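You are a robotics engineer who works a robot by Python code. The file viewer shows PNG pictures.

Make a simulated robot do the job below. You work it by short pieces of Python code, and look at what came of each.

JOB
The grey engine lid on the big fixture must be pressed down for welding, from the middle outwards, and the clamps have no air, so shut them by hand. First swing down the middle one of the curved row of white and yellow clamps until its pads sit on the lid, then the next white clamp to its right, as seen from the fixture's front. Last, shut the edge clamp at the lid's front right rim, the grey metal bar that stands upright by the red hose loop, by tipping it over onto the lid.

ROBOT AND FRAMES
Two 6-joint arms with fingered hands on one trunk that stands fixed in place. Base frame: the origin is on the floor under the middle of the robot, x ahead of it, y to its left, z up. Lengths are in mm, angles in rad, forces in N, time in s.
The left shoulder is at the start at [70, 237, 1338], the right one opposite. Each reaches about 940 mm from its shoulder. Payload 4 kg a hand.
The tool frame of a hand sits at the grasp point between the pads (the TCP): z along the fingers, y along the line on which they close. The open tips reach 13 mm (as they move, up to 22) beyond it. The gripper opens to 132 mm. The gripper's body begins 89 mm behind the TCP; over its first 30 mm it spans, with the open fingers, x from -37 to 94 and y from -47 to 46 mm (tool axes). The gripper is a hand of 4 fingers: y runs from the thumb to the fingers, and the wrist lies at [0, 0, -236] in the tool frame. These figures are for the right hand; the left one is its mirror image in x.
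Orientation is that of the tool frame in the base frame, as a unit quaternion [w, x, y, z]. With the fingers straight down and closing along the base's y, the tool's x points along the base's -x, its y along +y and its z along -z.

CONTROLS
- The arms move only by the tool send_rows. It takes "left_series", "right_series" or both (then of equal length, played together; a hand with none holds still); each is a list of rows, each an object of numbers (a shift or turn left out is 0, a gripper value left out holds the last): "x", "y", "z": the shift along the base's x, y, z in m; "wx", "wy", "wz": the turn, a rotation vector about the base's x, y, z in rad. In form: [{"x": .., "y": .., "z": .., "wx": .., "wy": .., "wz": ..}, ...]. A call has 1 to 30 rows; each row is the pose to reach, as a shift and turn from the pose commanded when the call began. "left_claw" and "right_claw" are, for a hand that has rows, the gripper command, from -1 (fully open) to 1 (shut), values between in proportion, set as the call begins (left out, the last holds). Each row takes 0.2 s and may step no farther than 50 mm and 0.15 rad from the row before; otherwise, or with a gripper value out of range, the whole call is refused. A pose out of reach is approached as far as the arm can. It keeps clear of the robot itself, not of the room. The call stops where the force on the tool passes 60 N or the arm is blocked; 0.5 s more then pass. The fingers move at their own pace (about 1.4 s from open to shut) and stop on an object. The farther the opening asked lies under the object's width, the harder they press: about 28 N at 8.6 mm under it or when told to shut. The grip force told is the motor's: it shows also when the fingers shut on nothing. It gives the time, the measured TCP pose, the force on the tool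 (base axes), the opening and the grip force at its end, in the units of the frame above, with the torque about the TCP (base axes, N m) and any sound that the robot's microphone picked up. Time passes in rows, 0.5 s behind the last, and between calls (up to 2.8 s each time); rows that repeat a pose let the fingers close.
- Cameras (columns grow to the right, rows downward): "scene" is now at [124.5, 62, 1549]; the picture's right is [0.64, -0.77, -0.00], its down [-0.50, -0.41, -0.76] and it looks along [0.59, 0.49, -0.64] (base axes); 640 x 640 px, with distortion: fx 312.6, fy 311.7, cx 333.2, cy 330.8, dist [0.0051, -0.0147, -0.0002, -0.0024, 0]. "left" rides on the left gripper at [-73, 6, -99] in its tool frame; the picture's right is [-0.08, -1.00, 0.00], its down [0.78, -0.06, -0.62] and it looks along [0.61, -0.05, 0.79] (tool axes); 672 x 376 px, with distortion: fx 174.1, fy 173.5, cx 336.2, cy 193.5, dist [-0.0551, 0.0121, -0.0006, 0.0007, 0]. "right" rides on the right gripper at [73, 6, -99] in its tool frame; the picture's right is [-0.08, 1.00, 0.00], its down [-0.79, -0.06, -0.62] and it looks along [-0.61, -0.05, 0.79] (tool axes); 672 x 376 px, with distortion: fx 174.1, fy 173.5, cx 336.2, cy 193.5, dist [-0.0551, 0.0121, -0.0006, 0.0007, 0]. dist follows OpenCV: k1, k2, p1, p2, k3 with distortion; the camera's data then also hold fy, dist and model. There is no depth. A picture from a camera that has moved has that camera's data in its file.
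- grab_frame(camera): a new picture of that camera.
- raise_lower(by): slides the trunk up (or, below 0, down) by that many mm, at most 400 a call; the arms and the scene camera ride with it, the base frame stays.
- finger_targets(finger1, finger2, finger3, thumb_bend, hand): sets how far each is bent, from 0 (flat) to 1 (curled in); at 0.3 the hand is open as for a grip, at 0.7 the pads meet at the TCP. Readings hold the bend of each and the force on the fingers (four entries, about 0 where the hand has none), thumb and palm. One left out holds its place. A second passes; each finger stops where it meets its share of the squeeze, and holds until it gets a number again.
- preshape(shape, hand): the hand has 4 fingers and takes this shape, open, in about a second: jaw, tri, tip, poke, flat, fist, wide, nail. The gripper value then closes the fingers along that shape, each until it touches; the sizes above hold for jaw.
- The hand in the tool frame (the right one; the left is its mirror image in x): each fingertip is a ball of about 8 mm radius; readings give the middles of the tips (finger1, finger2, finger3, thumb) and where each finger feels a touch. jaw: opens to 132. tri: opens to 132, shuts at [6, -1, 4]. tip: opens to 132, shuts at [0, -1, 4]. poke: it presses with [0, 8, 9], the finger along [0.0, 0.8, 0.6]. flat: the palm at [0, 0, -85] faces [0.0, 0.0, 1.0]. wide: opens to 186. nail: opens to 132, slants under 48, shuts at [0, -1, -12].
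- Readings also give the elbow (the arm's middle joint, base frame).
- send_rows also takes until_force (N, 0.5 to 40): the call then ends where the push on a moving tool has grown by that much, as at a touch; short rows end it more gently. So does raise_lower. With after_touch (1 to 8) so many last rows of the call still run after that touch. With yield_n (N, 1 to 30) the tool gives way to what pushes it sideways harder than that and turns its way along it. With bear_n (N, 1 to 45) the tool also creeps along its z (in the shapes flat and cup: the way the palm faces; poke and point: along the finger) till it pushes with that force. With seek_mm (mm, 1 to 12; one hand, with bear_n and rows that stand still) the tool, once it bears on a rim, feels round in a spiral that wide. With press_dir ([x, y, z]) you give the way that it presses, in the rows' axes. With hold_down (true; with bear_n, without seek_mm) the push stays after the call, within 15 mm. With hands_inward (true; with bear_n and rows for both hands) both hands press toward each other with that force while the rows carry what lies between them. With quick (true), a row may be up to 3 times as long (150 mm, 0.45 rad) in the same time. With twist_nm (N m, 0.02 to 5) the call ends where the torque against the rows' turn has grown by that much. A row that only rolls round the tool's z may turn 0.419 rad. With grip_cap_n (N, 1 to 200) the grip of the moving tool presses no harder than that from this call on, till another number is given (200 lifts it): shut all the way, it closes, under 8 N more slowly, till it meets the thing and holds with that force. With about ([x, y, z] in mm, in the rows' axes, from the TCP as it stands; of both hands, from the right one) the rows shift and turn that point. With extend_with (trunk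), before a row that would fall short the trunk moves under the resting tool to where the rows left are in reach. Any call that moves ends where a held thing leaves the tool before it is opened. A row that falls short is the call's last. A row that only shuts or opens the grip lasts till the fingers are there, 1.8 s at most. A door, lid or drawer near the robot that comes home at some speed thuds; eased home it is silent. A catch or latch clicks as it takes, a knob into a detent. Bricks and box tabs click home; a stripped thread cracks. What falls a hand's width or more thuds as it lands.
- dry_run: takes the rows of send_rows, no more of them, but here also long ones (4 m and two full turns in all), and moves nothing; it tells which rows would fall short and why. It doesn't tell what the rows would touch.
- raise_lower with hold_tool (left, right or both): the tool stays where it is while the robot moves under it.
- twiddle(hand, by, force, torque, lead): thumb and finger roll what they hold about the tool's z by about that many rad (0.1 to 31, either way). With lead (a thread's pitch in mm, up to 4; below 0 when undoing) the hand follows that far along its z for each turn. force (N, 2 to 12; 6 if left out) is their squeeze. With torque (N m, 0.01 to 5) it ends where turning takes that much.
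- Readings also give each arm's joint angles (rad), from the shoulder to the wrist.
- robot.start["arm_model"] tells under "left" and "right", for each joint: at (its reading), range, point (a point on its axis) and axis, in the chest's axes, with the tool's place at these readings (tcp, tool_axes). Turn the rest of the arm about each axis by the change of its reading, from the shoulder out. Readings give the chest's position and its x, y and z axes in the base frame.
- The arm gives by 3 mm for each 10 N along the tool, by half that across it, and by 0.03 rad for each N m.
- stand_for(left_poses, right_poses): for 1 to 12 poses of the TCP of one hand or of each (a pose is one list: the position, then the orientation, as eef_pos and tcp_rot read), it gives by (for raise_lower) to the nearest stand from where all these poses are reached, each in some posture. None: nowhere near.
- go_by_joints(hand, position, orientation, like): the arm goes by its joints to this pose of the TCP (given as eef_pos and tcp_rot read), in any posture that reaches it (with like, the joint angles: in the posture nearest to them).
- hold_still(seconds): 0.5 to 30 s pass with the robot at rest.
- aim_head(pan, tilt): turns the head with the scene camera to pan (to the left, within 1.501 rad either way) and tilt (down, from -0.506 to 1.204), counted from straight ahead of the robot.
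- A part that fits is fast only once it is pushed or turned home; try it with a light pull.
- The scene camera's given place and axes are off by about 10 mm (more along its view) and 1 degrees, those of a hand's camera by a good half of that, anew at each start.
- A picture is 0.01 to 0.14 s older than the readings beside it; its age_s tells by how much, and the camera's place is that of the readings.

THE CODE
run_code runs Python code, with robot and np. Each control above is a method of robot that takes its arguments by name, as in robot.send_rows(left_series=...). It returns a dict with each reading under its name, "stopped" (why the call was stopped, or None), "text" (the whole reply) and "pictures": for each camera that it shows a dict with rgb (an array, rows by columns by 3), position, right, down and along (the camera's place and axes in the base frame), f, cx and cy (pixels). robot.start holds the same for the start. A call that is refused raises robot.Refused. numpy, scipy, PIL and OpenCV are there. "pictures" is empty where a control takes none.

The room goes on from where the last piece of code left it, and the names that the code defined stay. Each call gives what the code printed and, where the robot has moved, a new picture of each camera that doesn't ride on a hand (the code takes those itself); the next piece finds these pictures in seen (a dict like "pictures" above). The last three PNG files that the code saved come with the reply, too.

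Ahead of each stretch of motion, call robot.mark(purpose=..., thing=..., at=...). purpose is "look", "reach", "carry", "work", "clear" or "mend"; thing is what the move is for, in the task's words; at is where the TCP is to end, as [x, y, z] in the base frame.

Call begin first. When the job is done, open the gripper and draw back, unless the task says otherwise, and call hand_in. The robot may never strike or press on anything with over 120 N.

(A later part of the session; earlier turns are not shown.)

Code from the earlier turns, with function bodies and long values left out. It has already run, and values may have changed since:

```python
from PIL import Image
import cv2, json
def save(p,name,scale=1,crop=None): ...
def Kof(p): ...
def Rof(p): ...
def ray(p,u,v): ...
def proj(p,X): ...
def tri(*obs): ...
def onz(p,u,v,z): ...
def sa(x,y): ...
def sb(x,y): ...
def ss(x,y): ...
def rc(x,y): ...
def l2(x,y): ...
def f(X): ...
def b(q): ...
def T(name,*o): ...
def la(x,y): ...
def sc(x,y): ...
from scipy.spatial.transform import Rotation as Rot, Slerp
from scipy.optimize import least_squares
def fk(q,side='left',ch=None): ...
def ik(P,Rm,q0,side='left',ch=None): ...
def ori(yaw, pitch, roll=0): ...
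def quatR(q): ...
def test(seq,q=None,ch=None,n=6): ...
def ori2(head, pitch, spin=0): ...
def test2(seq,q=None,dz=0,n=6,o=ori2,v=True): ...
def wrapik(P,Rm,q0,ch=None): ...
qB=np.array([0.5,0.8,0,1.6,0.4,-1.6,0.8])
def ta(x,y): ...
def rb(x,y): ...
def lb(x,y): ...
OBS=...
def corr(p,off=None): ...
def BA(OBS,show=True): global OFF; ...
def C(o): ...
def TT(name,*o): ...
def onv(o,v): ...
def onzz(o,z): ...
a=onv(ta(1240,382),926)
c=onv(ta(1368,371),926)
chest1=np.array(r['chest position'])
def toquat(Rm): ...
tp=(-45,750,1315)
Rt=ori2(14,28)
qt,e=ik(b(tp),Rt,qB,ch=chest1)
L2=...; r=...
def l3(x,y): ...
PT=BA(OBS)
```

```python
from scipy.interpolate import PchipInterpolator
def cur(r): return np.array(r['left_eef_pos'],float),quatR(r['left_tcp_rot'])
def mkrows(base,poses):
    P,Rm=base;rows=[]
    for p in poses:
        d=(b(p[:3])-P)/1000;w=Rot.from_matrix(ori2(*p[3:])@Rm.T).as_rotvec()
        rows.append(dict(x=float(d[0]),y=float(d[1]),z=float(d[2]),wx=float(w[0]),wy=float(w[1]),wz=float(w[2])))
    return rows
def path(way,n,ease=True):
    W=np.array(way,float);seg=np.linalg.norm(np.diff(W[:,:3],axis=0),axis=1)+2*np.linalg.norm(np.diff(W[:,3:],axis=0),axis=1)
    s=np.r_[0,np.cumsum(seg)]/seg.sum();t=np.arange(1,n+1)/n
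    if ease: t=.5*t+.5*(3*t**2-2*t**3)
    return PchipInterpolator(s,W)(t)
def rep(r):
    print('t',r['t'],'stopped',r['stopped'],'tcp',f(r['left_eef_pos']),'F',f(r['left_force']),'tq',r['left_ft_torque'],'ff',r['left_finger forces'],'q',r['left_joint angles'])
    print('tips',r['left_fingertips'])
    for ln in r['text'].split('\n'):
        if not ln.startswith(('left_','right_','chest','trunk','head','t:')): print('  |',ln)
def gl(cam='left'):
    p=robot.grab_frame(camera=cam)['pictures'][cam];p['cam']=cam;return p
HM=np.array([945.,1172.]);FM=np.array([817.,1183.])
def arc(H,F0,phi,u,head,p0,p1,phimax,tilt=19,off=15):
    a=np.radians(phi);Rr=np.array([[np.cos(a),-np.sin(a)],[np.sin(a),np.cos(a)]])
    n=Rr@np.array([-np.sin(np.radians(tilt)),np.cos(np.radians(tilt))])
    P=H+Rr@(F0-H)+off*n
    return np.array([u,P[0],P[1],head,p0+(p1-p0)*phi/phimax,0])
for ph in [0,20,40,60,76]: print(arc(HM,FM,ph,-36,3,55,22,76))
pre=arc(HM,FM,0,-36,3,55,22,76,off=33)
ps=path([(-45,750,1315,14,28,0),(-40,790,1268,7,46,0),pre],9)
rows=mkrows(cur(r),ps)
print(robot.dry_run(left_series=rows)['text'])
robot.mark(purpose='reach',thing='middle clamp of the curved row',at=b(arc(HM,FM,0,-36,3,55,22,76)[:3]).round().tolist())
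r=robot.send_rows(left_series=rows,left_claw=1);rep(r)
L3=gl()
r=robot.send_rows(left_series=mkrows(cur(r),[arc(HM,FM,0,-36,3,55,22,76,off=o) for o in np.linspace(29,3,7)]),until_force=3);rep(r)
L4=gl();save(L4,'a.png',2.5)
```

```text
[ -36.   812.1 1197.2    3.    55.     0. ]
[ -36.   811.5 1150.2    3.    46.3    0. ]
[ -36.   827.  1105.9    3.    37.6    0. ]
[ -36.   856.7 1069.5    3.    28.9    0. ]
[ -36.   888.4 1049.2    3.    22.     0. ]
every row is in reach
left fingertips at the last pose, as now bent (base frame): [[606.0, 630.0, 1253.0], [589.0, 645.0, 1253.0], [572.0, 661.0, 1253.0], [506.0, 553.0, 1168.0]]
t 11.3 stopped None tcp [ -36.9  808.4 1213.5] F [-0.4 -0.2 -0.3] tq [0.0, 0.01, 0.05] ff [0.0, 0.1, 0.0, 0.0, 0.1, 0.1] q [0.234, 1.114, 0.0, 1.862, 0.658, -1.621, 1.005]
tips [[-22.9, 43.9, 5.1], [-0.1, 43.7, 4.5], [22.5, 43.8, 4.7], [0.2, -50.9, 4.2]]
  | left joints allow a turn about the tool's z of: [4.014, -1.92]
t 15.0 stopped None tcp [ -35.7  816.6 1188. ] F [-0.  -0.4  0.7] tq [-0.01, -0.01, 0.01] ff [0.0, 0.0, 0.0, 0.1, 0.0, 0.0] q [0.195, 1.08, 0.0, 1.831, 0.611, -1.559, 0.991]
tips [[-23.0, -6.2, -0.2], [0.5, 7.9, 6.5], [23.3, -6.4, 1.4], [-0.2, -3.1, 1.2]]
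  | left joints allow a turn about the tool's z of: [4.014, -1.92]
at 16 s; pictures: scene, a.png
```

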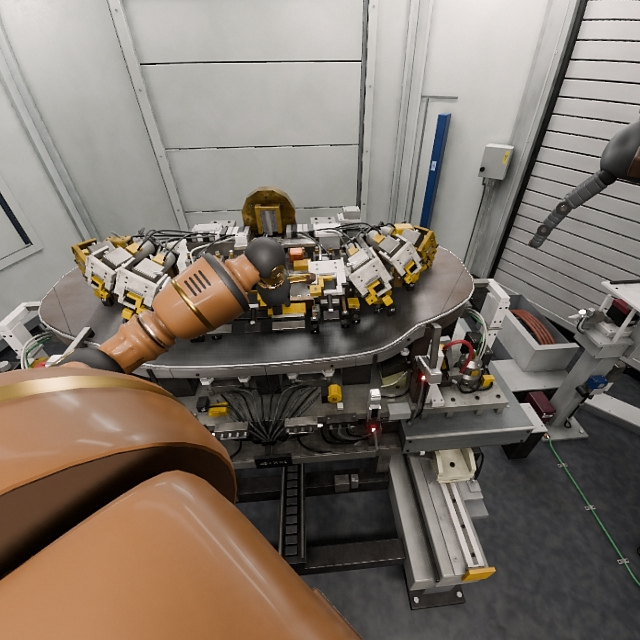

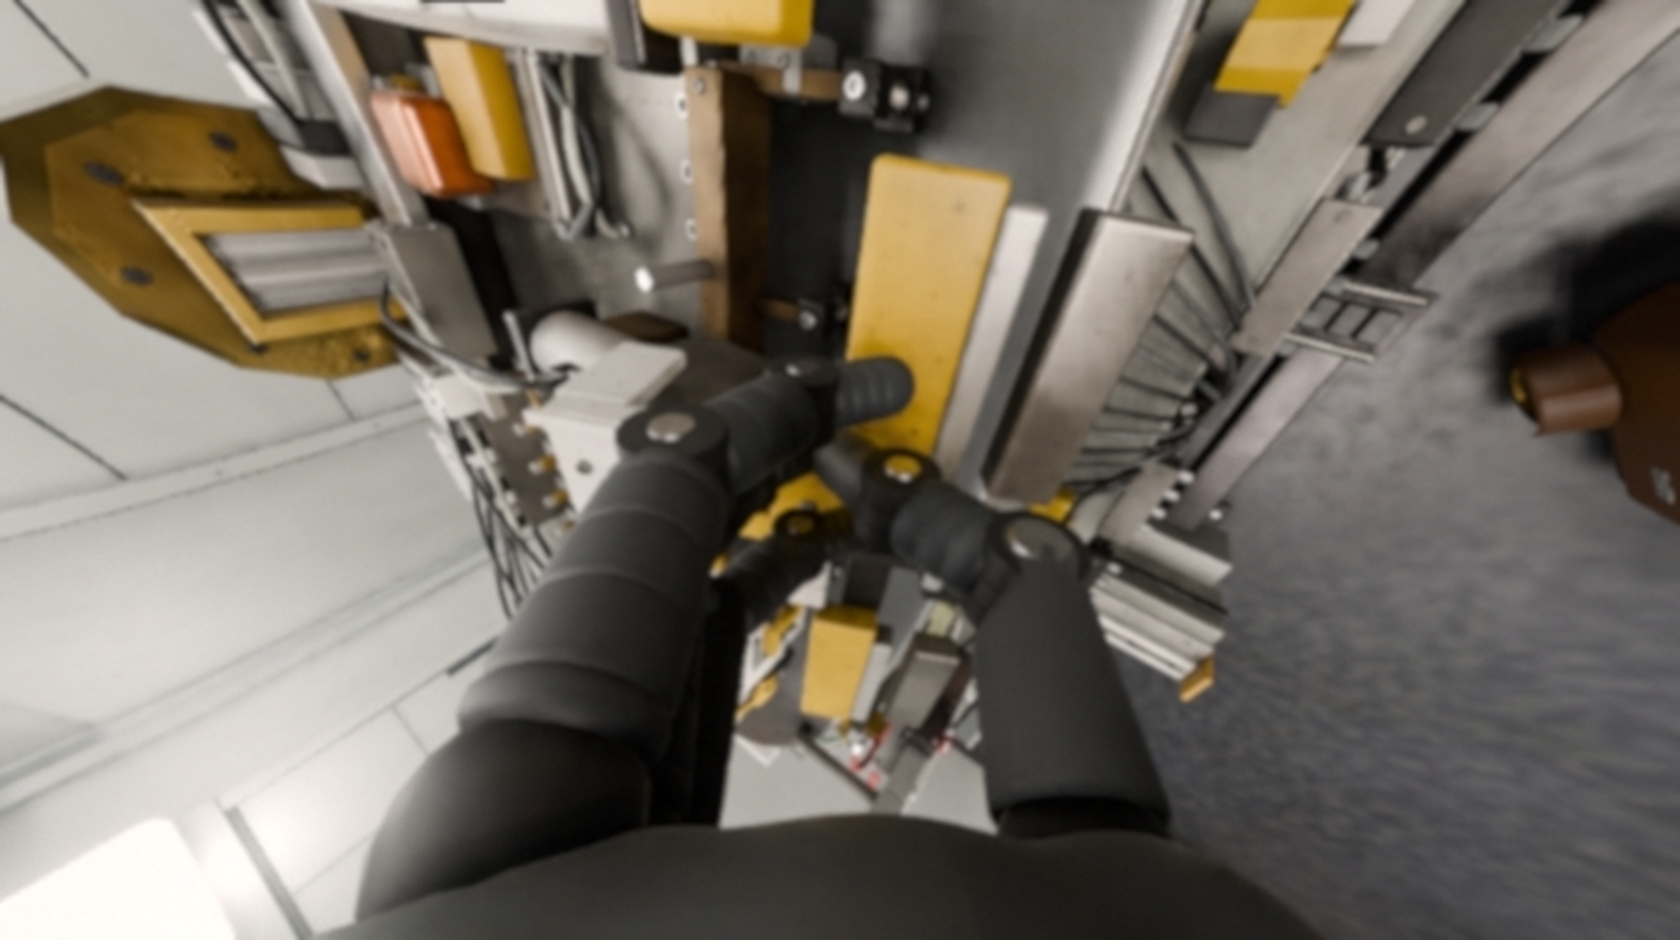

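```python
def overlay(p,pts,name,scale=2.5,crop=None):
    im=Image.fromarray(p['rgb'].astype(np.uint8));x0=y0=0
    if crop: im=im.crop(crop);x0,y0=crop[:2]
    im=np.array(im.resize((int(im.width*scale),int(im.height*scale)),Image.LANCZOS));pc=corr(p)
    for n,X in pts.items():
        if (b(X)-pc['position'])@pc['along']<15: continue
        uv=proj(pc,b(X))[0];x,y=(uv[0]+.5-x0)*scale,(uv[1]+.5-y0)*scale
        if abs(x)>5000 or abs(y)>5000: continue
        cv2.circle(im,(int(x),int(y)),4,(255,0,0),-1);cv2.putText(im,n,(int(x)+5,int(y)-4),0,.45,(0,255,255),1)
    Image.fromarray(im).save(name)
sel={k:PT[k] for k in PT if k.startswith(('M_','Rbar','Rpad','pin','bolt','pad1'))}
overlay(L3,sel,'a.png');overlay(L4,sel,'b.png')
```

```text
at 16 s; pictures: a.png, b.png
```

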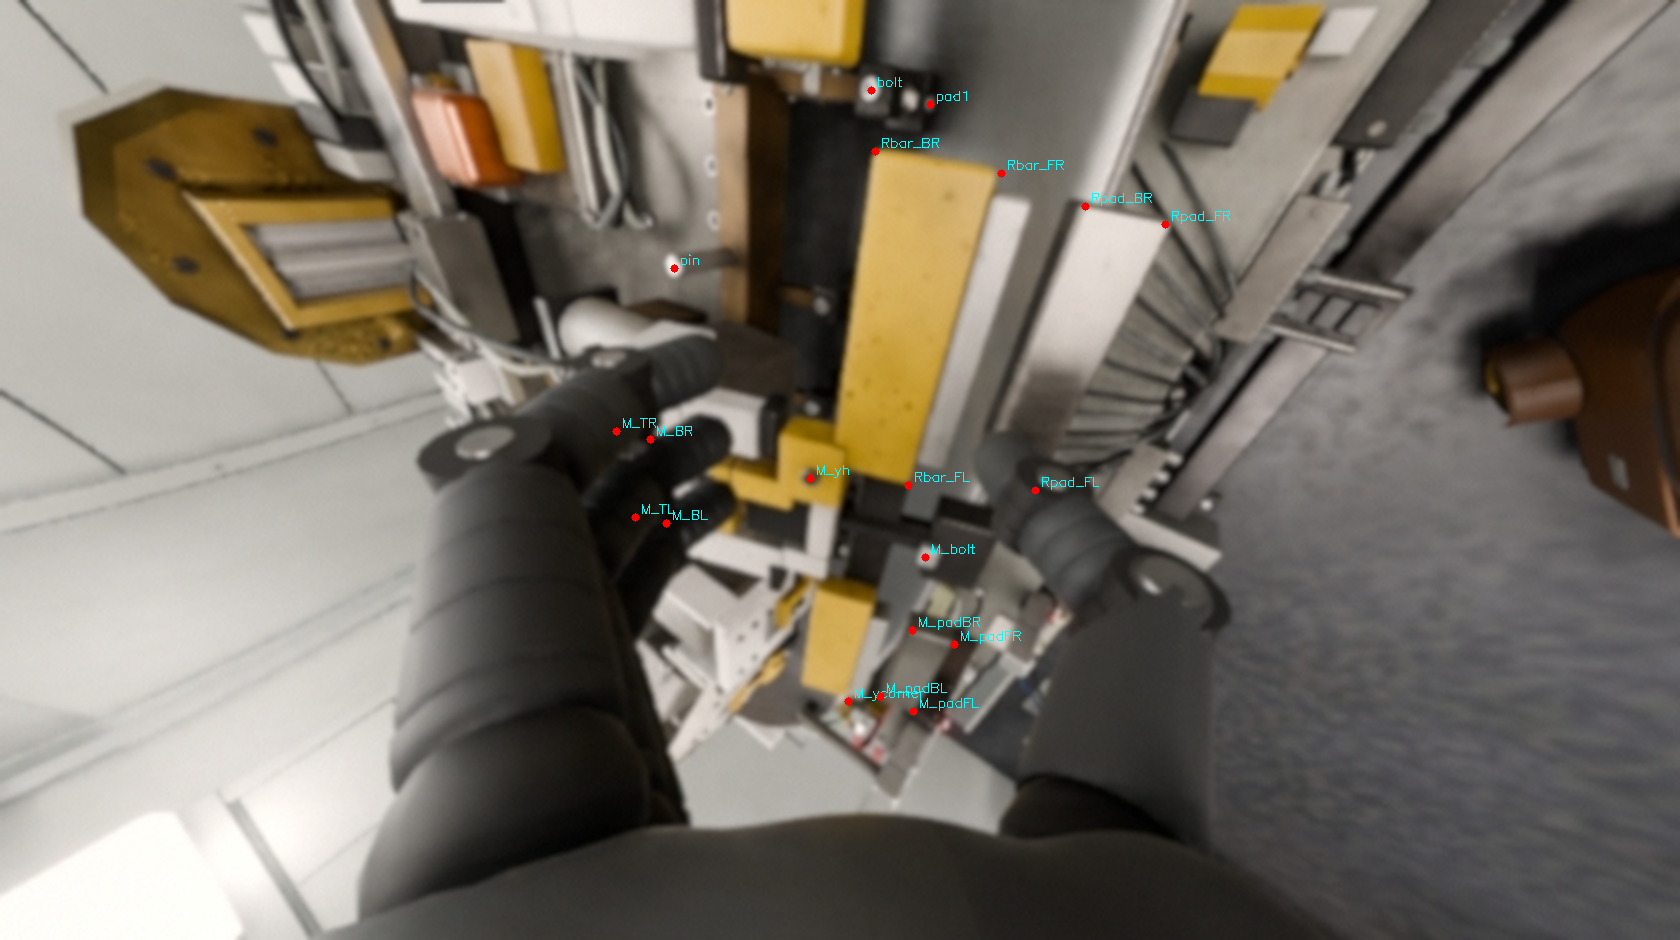

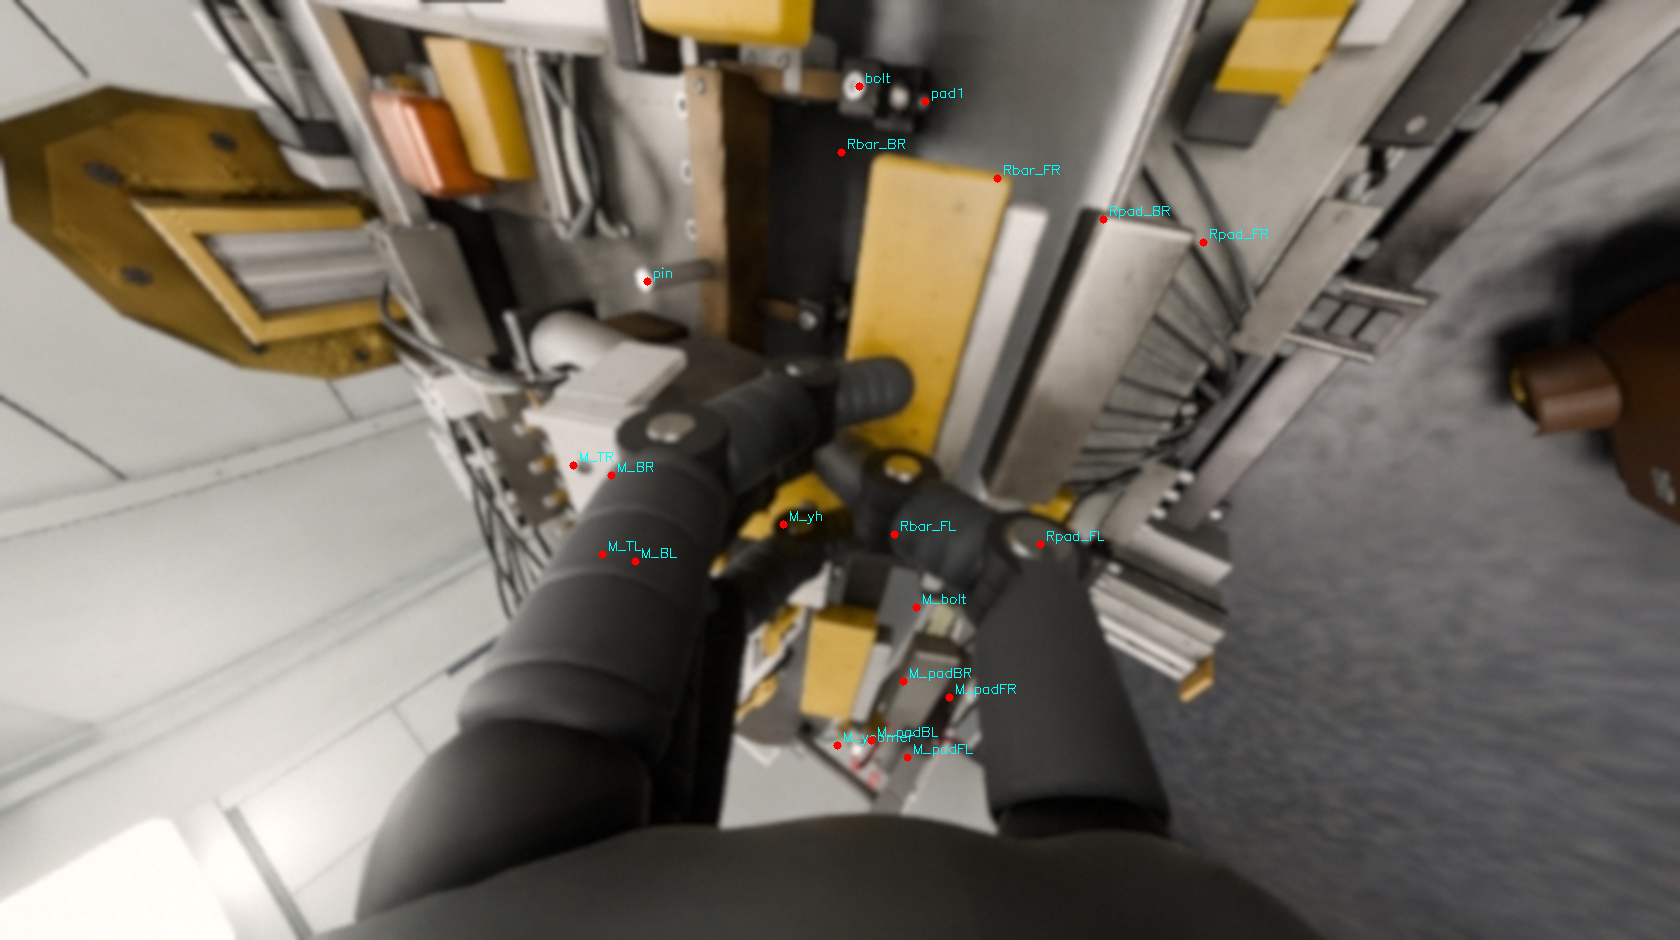

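```python
def rotp(X,H,phi):
    a=np.radians(phi);Rr=np.array([[np.cos(a),-np.sin(a)],[np.sin(a),np.cos(a)]]);X=np.array(X,float)
    return np.r_[X[0],H+Rr@(X[1:]-H)]
ob={'Rbar_BR':(877,153),'Rbar_FR':(1012,177),'Rpad_FR':(1194,230),'Rpad_BR':(1097,213),'M_TR':(584,467)}
for ph in [4,6,8,10,12]:
    print(ph,[np.round((proj(corr(L4),b(rotp(PT[k],HM,ph)))[0]+.5)*2.5-ob[k]).tolist() for k in ob])
ps=[arc(HM,FM,ph,-36,3,57,22,76,off=14) for ph in np.linspace(7,58,18)]
robot.mark(purpose='work',thing='middle clamp of the curved row',at=b(arc(HM,FM,76,-36,3,57,22,76,off=14)[:3]).round().tolist())
r=robot.send_rows(left_series=mkrows(cur(r),ps),until_force=10);rep(r)
L5=gl();S5=gl('scene')
print(ps[-1])
overlay(L5,{k:(rotp(PT[k],HM,58) if k.startswith(('M_','Rbar','Rpad')) else PT[k]) for k in sel},'a.png')
save(S5,'b.png',6,(140,220,400,390))
```

```text
4 [[-10.0, 2.0], [3.0, 3.0], [2.0, 6.0], [12.0, 3.0], [-3.0, 0.0]]
6 [[0.0, 3.0], [9.0, 3.0], [-3.0, 3.0], [13.0, 2.0], [1.0, 1.0]]
8 [[10.0, 4.0], [14.0, 3.0], [-8.0, -0.0], [13.0, -0.0], [5.0, 2.0]]
10 [[18.0, 5.0], [18.0, 3.0], [-14.0, -3.0], [12.0, -2.0], [10.0, 2.0]]
12 [[26.0, 5.0], [21.0, 3.0], [-20.0, -6.0], [10.0, -4.0], [14.0, 3.0]]
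t 22.2 stopped None tcp [ -35.4  852.3 1072.5] F [-0.2  0.4  2.5] tq [0.01, 0.01, -0.01] ff [0.0, 0.0, 0.0, 0.0, 0.1, 0.0] q [-0.009, 0.761, 0.0, 1.691, -0.136, -1.072, 1.129]
tips [[-22.6, 0.2, 3.1], [-0.5, 10.8, 8.2], [23.0, 0.3, 2.9], [-0.4, -2.1, 2.1]]
  | left joints allow a turn about the tool's z of: [4.014, -1.745]
[ -36.   854.2 1072.4    3.    30.3    0. ]
at 24 s; pictures: scene, a.png, b.png
```

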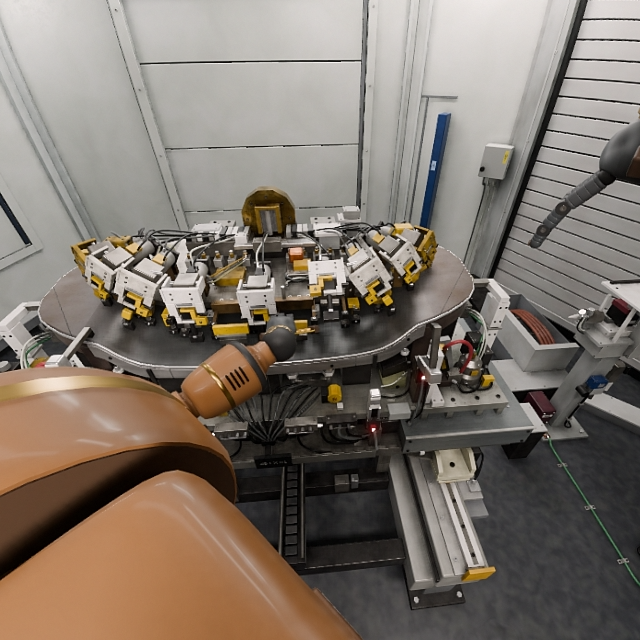

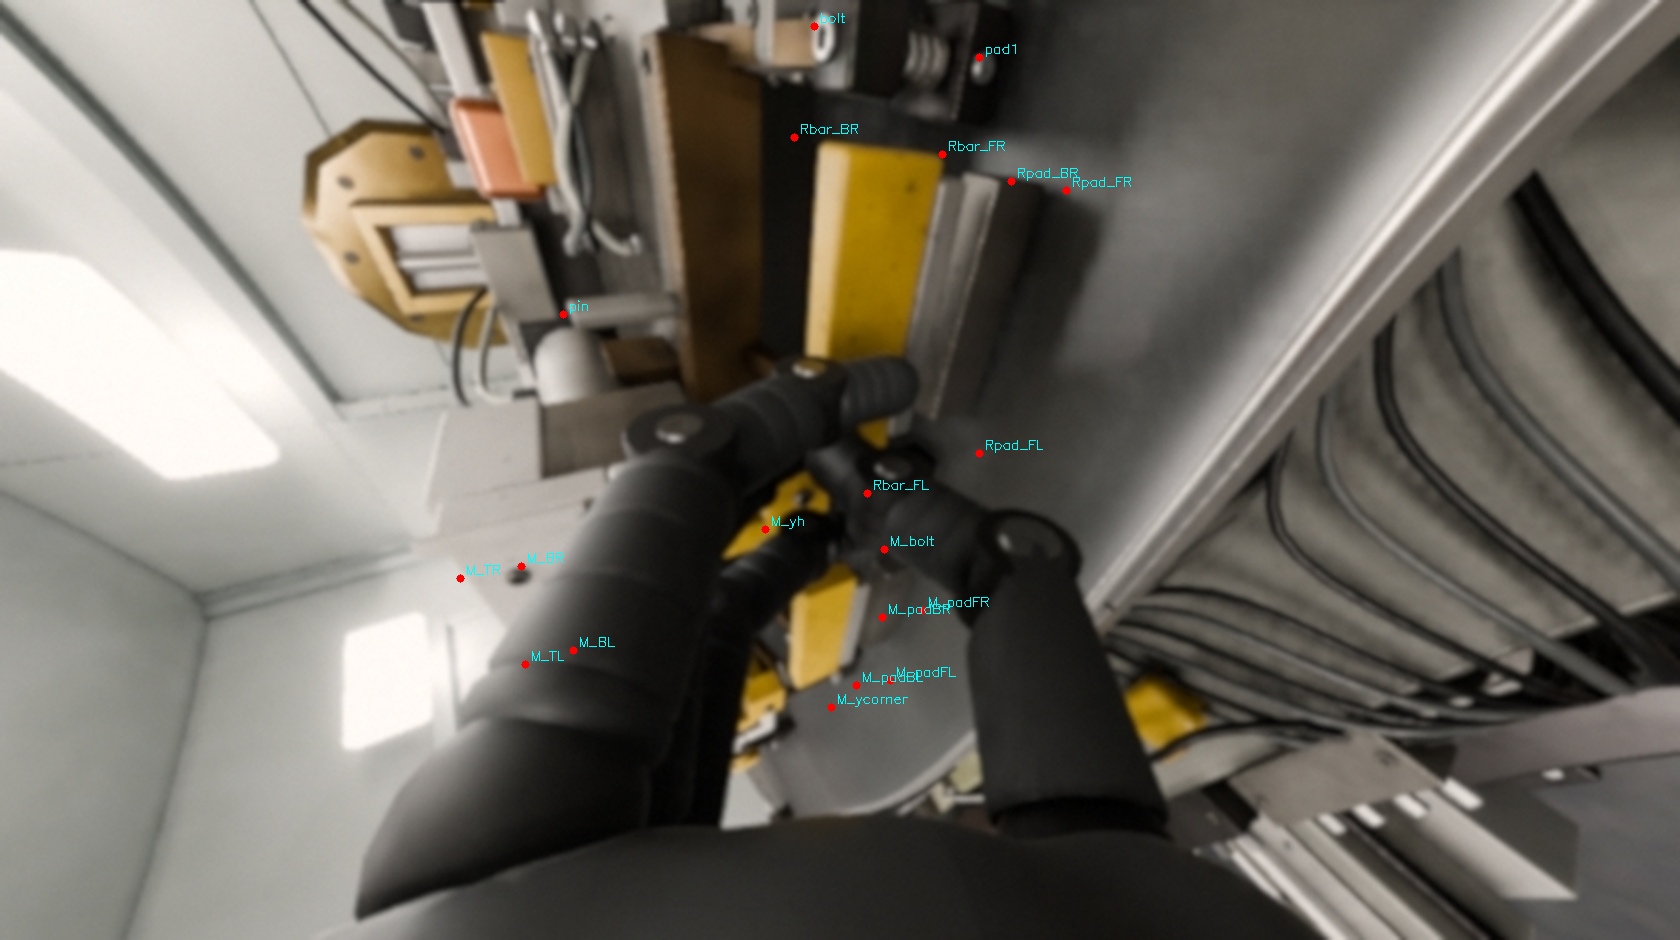

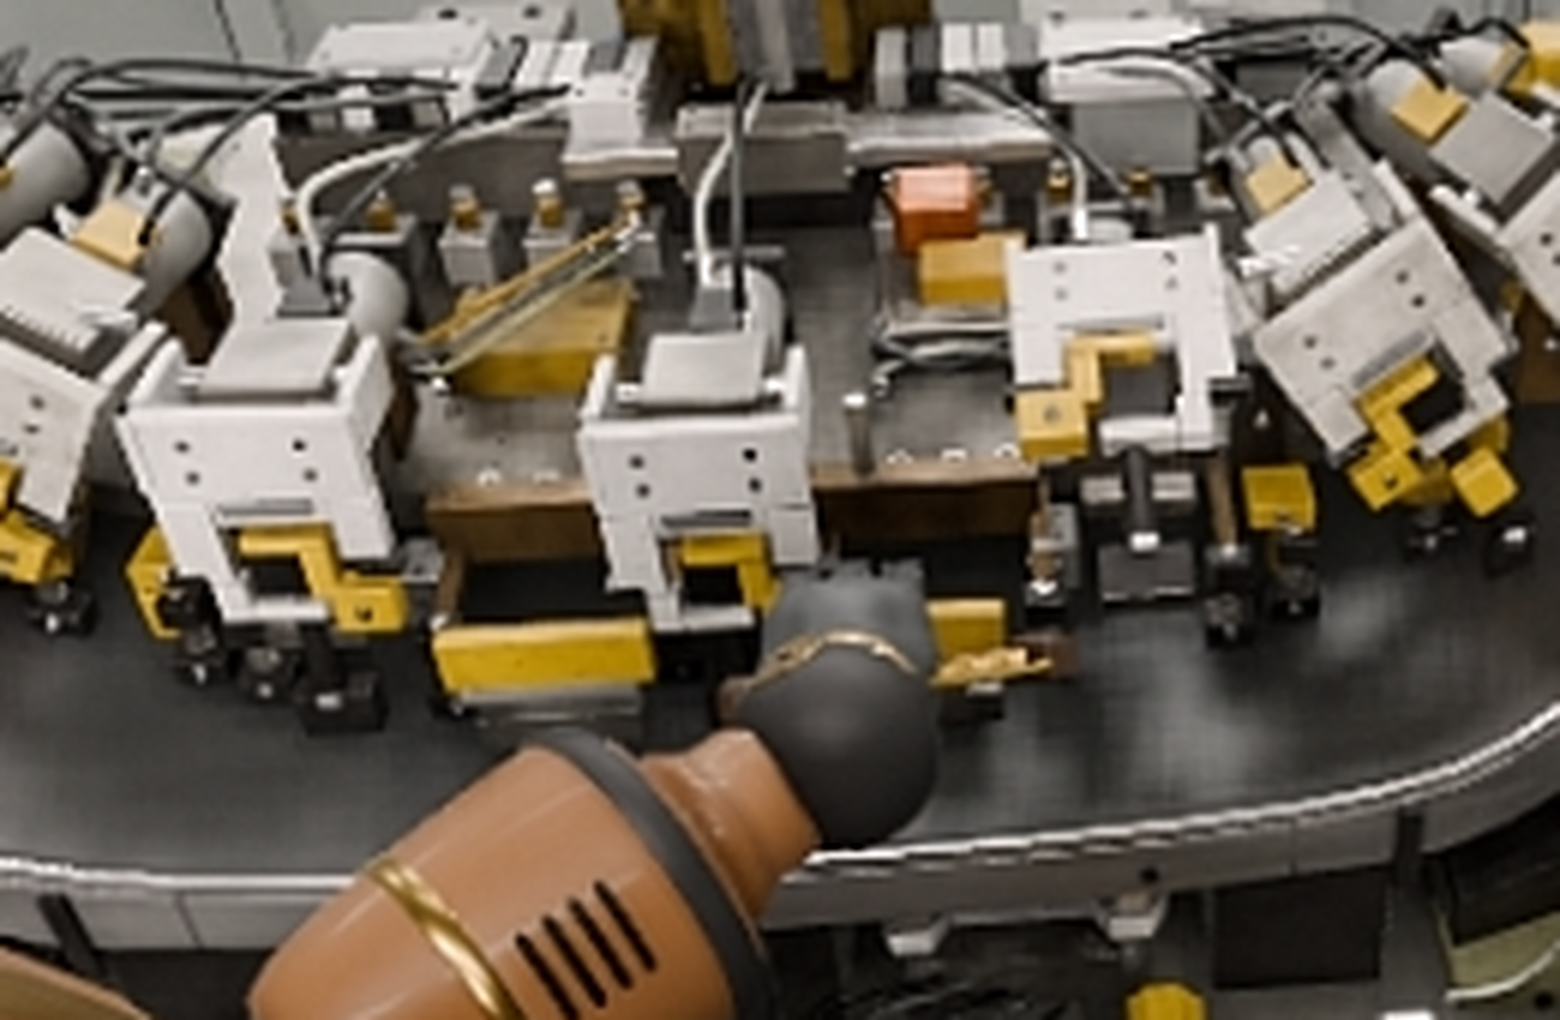

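```python
def s5(x,y): return (S5,140+x/6-.5,220+y/6-.5)
def hl(p,x,y): return (p,x/2.5-.5,y/2.5-.5)
TT('Rbar BR',s5(1004,603),hl(L5,822,145))
TT('Rbar FR',s5(1004,652),hl(L5,944,155))
TT('hole BR',s5(755,484),hl(L5,518,576))
TT('Lbar FL',s5(450,693),hl(L5,795,690))
for ph in [58,64,70,76,82]:
    print(ph,[rotp(PT[k],HM,ph) for k in ['Rbar_BR','Rbar_FR','M_BR','M_ycorner','Rpad_FR']])
obs5={'M_TL':s5(637,461),'M_BL':s5(643,490),'M_TR':s5(750,454),'M_BR':s5(755,484),'M_ycorner':s5(450,693),'Rbar_BR':s5(1004,603)}
ob5=[(k,v) for k,v in obs5.items()]+[('Rbar_BR',hl(L5,822,145)),('Rbar_FR',hl(L5,944,155)),('M_BR',hl(L5,518,576)),('M_ycorner',hl(L5,795,690))]
def res(x): return np.concatenate([proj(corr(o[0]),b(rotp(PT[k],x[:2],x[2])))[0]-o[1:] for k,o in ob5])
s=least_squares(res,[945,1172,65],loss='soft_l1');print(s.x,s.fun)
print([rotp(PT[k],s.x[:2],s.x[2]) for k in ['Rbar_BR','Rbar_FR','M_TR','M_BR','Rpad_FR']])
save(L5,'a.png',6,(270,0,480,300))
```

```text
Rbar BR [  34.3  890.2 1067.6] [1.4, 1.4]
Rbar FR [  36.4  802.  1107.2] [0.8, 0.8]
hole BR [ -71.5  879.3 1159.2] [4.9, 4.9]
Lbar FL [-234.1  871.1 1062.5] [12.2, 12.2]
58 [array([  34.6,  871.6, 1083.4]), array([  34.5,  862.1, 1054.4]), array([ -77.4,  894.1, 1163.7]), array([-242.4,  862.2, 1054.5]), array([  30.2,  860.1, 1012.8])]
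64 [array([  34.6,  881.3, 1076.3]), array([  34.5,  874.8, 1046.4]), array([ -77.4,  895.3, 1158.5]), array([-242.4,  874.9, 1046.5]), array([  30.2,  877.2, 1004.8])]
70 [array([  34.6,  891.6, 1070.1]), array([  34.5,  888.3, 1039.7]), array([ -77.4,  897. , 1153.3]), array([-242.4,  888.4, 1039.8]), array([ 30.2, 895. , 998.7])]
76 [array([  34.6,  902.6, 1065.1]), array([  34.5,  902.5, 1034.5]), array([ -77.4,  899.2, 1148.4]), array([-242.4,  902.5, 1034.6]), array([ 30.2, 913.4, 994.4])]
82 [array([  34.6,  914. , 1061.3]), array([  34.5,  917.1, 1030.9]), array([ -77.4,  901.9, 1143.8]), array([-242.4,  917.1, 1031. ]), array([ 30.2, 932.1, 992.1])]
[ 938.5 1165.8   66.8] [-0.8 -2.  -0.7 -2.1 -0.6 -2.2 -0.8 -2.4 -1.3  0.4 -0.4  0.8 -1.1 -2.7
  0.7 -0.9 10.   1.1 16.6 -1. ]
[array([  34.6,  876.5, 1075.4]), array([  34.5,  871.6, 1045.3]), array([ -76.6,  885.7, 1174.4]), array([ -77.4,  886.4, 1158.2]), array([  30.2,  876. , 1003.9])]
at 24 s; pictures: a.png
```

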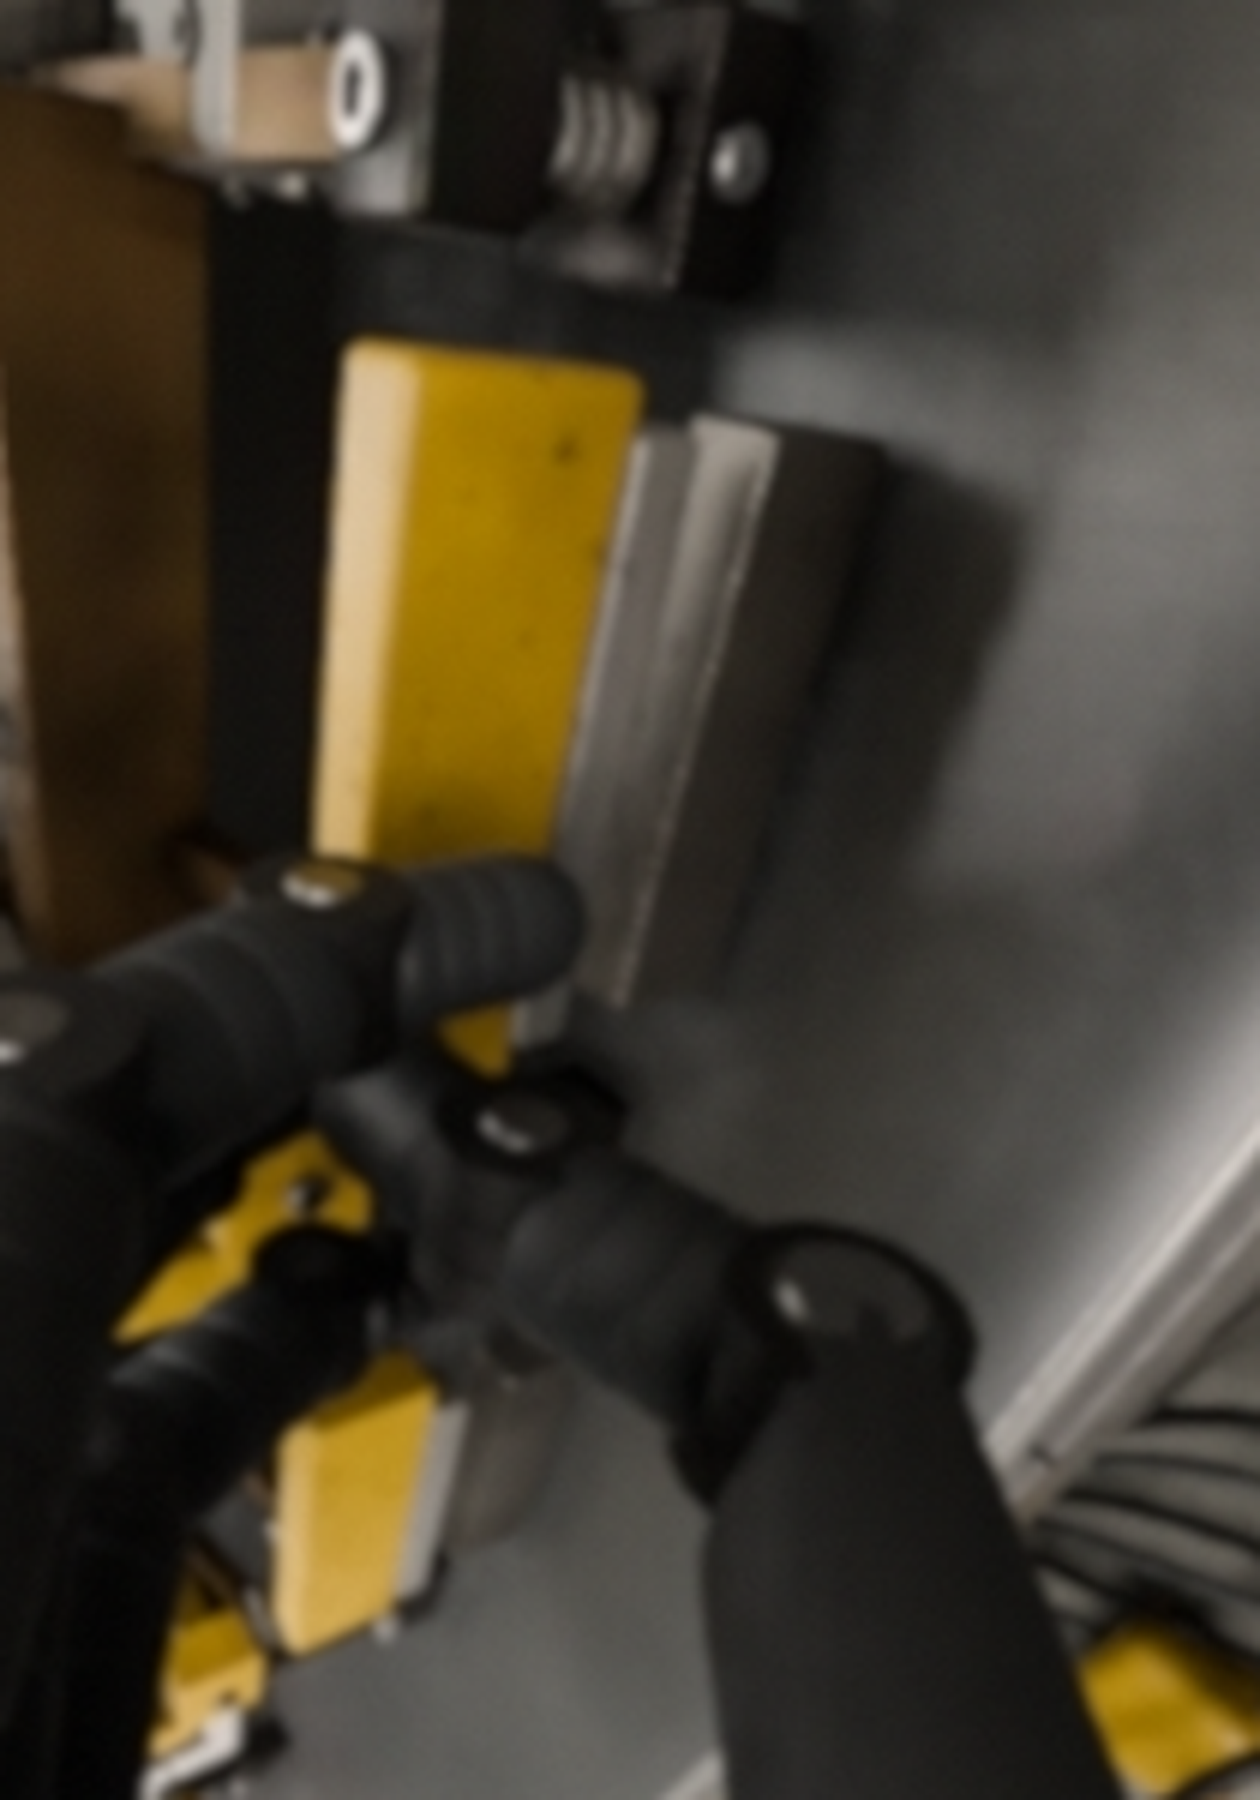

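```python
HM2=np.array([939.,1167.])
ps=[arc(HM2,FM,ph,-36,3,57,26,76,off=14) for ph in np.linspace(65,87,15)]
for p in ps: p[2]+=3
print(ps[0],ps[-1])
r=robot.send_rows(left_series=mkrows(cur(r),ps),until_force=8);rep(r)
L6=gl();S6=gl('scene')
save(L6,'a.png',2.5)
save(S6,'b.png',6,(140,220,400,390))
```

```text
[ -36.   859.  1067.7    3.    30.5    0. ] [ -36.   903.2 1045.1    3.    21.5    0. ]
t 27.8 stopped stopped in row 8 (left hand): the force on the tool changed by as much as was asked; the commanded pose now lies on the row's line, as far along as the tool got tcp [ -36.7  873.2 1061.7] F [-2.  -0.1  5.5] tq [0.03, -0.04, 0.0] ff [0.1, 9.9, 0.0, 0.1, 0.0, 0.0] q [0.026, 0.707, 0.0, 1.59, -0.257, -0.955, 1.161]
tips [[-22.6, -5.7, 2.5], [0.5, 10.8, 8.6], [23.2, -5.9, 2.3], [-0.2, 1.1, 0.6]]
  | left joints allow a turn about the tool's z of: [4.189, -1.745]
  | stopped in row 8 (left hand): the force on the tool changed by as much as was asked; the commanded pose now lies on the row's line, as far along as the tool got
at 28 s; pictures: scene, a.png, b.png
```

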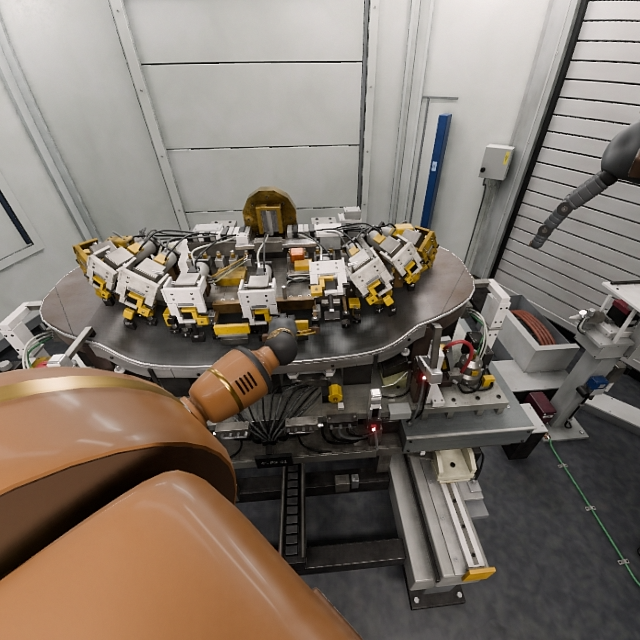

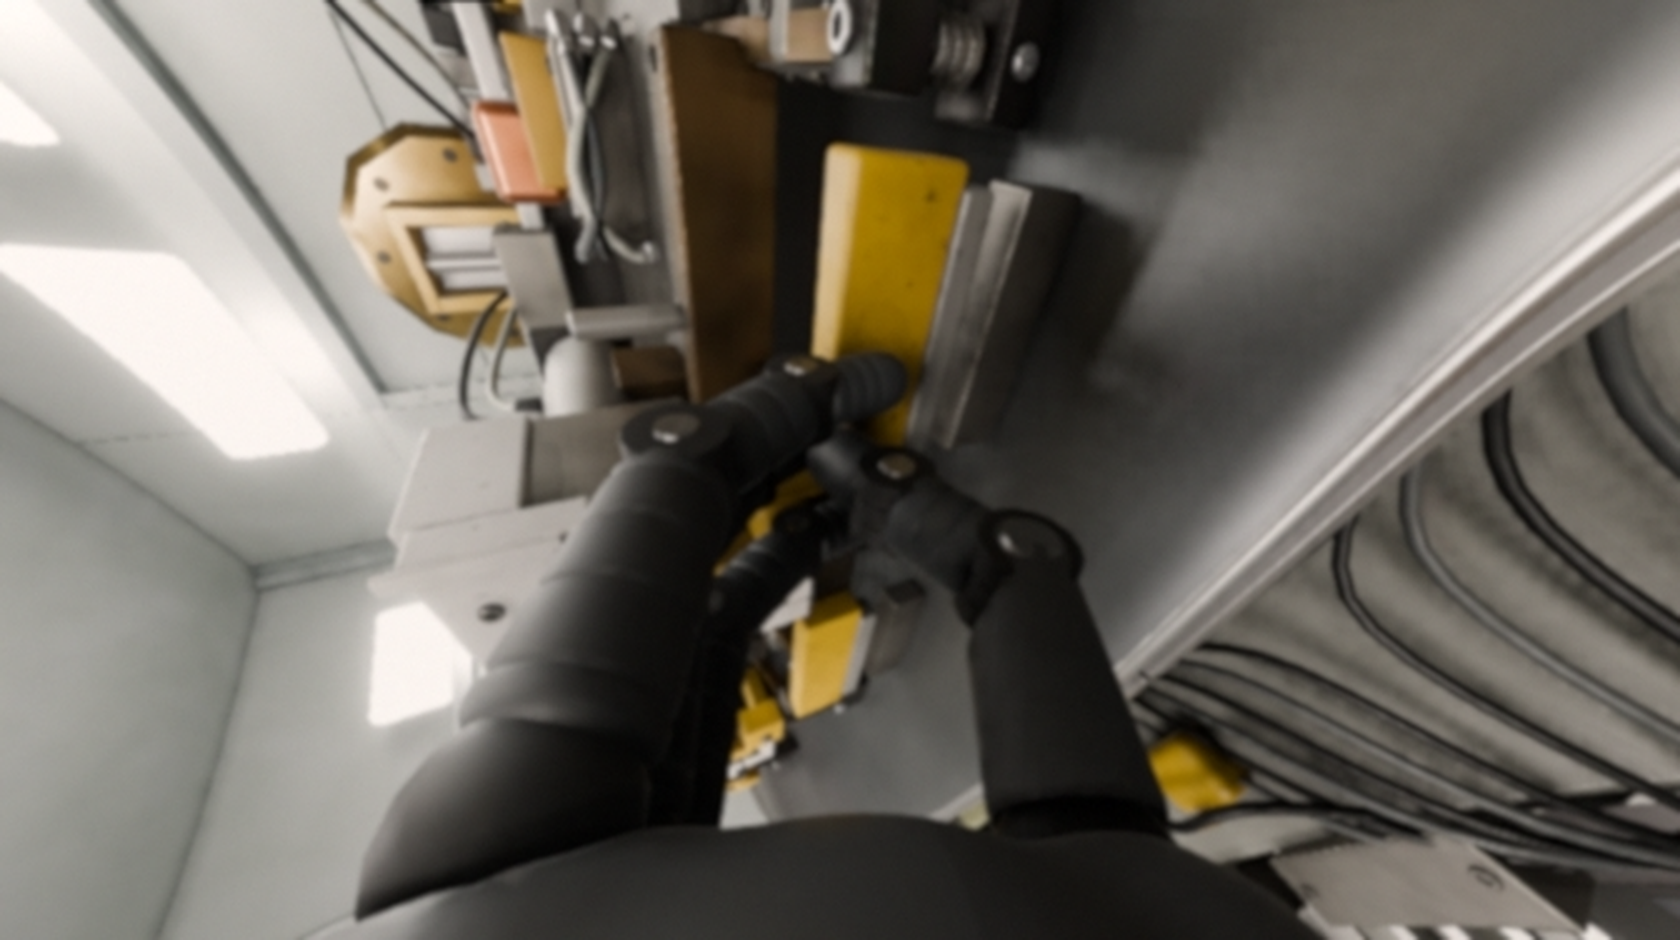

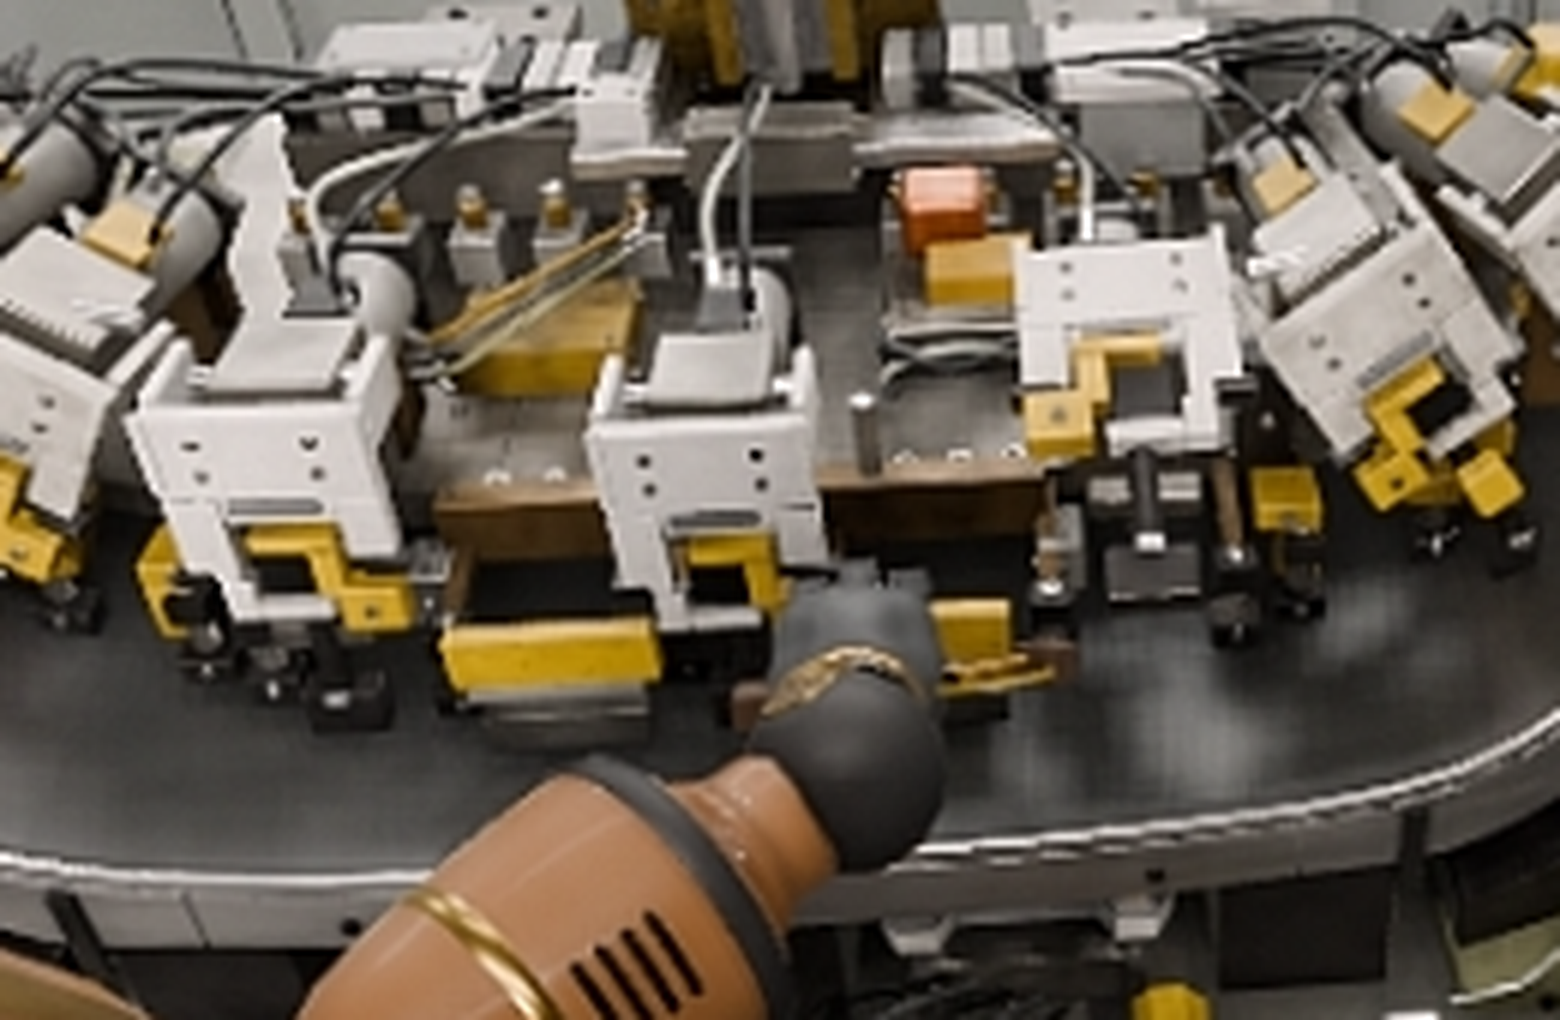

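```python
for i in range(3):
    g=robot.grab_frame(camera='left')
    if 'left_force' in g: print(f(g['left_force']),g['left_finger forces'],f(g['left_eef_pos']))
def s6(x,y): return (S6,140+x/6-.5,220+y/6-.5)
save(L6,'a.png',6,(270,0,480,300))
print(S5['position'],S6['position'],S5['right']*1000,S6['right']*1000)
```

```text
[ 123.4   61.7 1659. ] [ 122.2   61.4 1659.1] [ 638.6 -769.5    0.2] [ 641.  -767.5    0.4]
at 28 s; pictures: a.png
```

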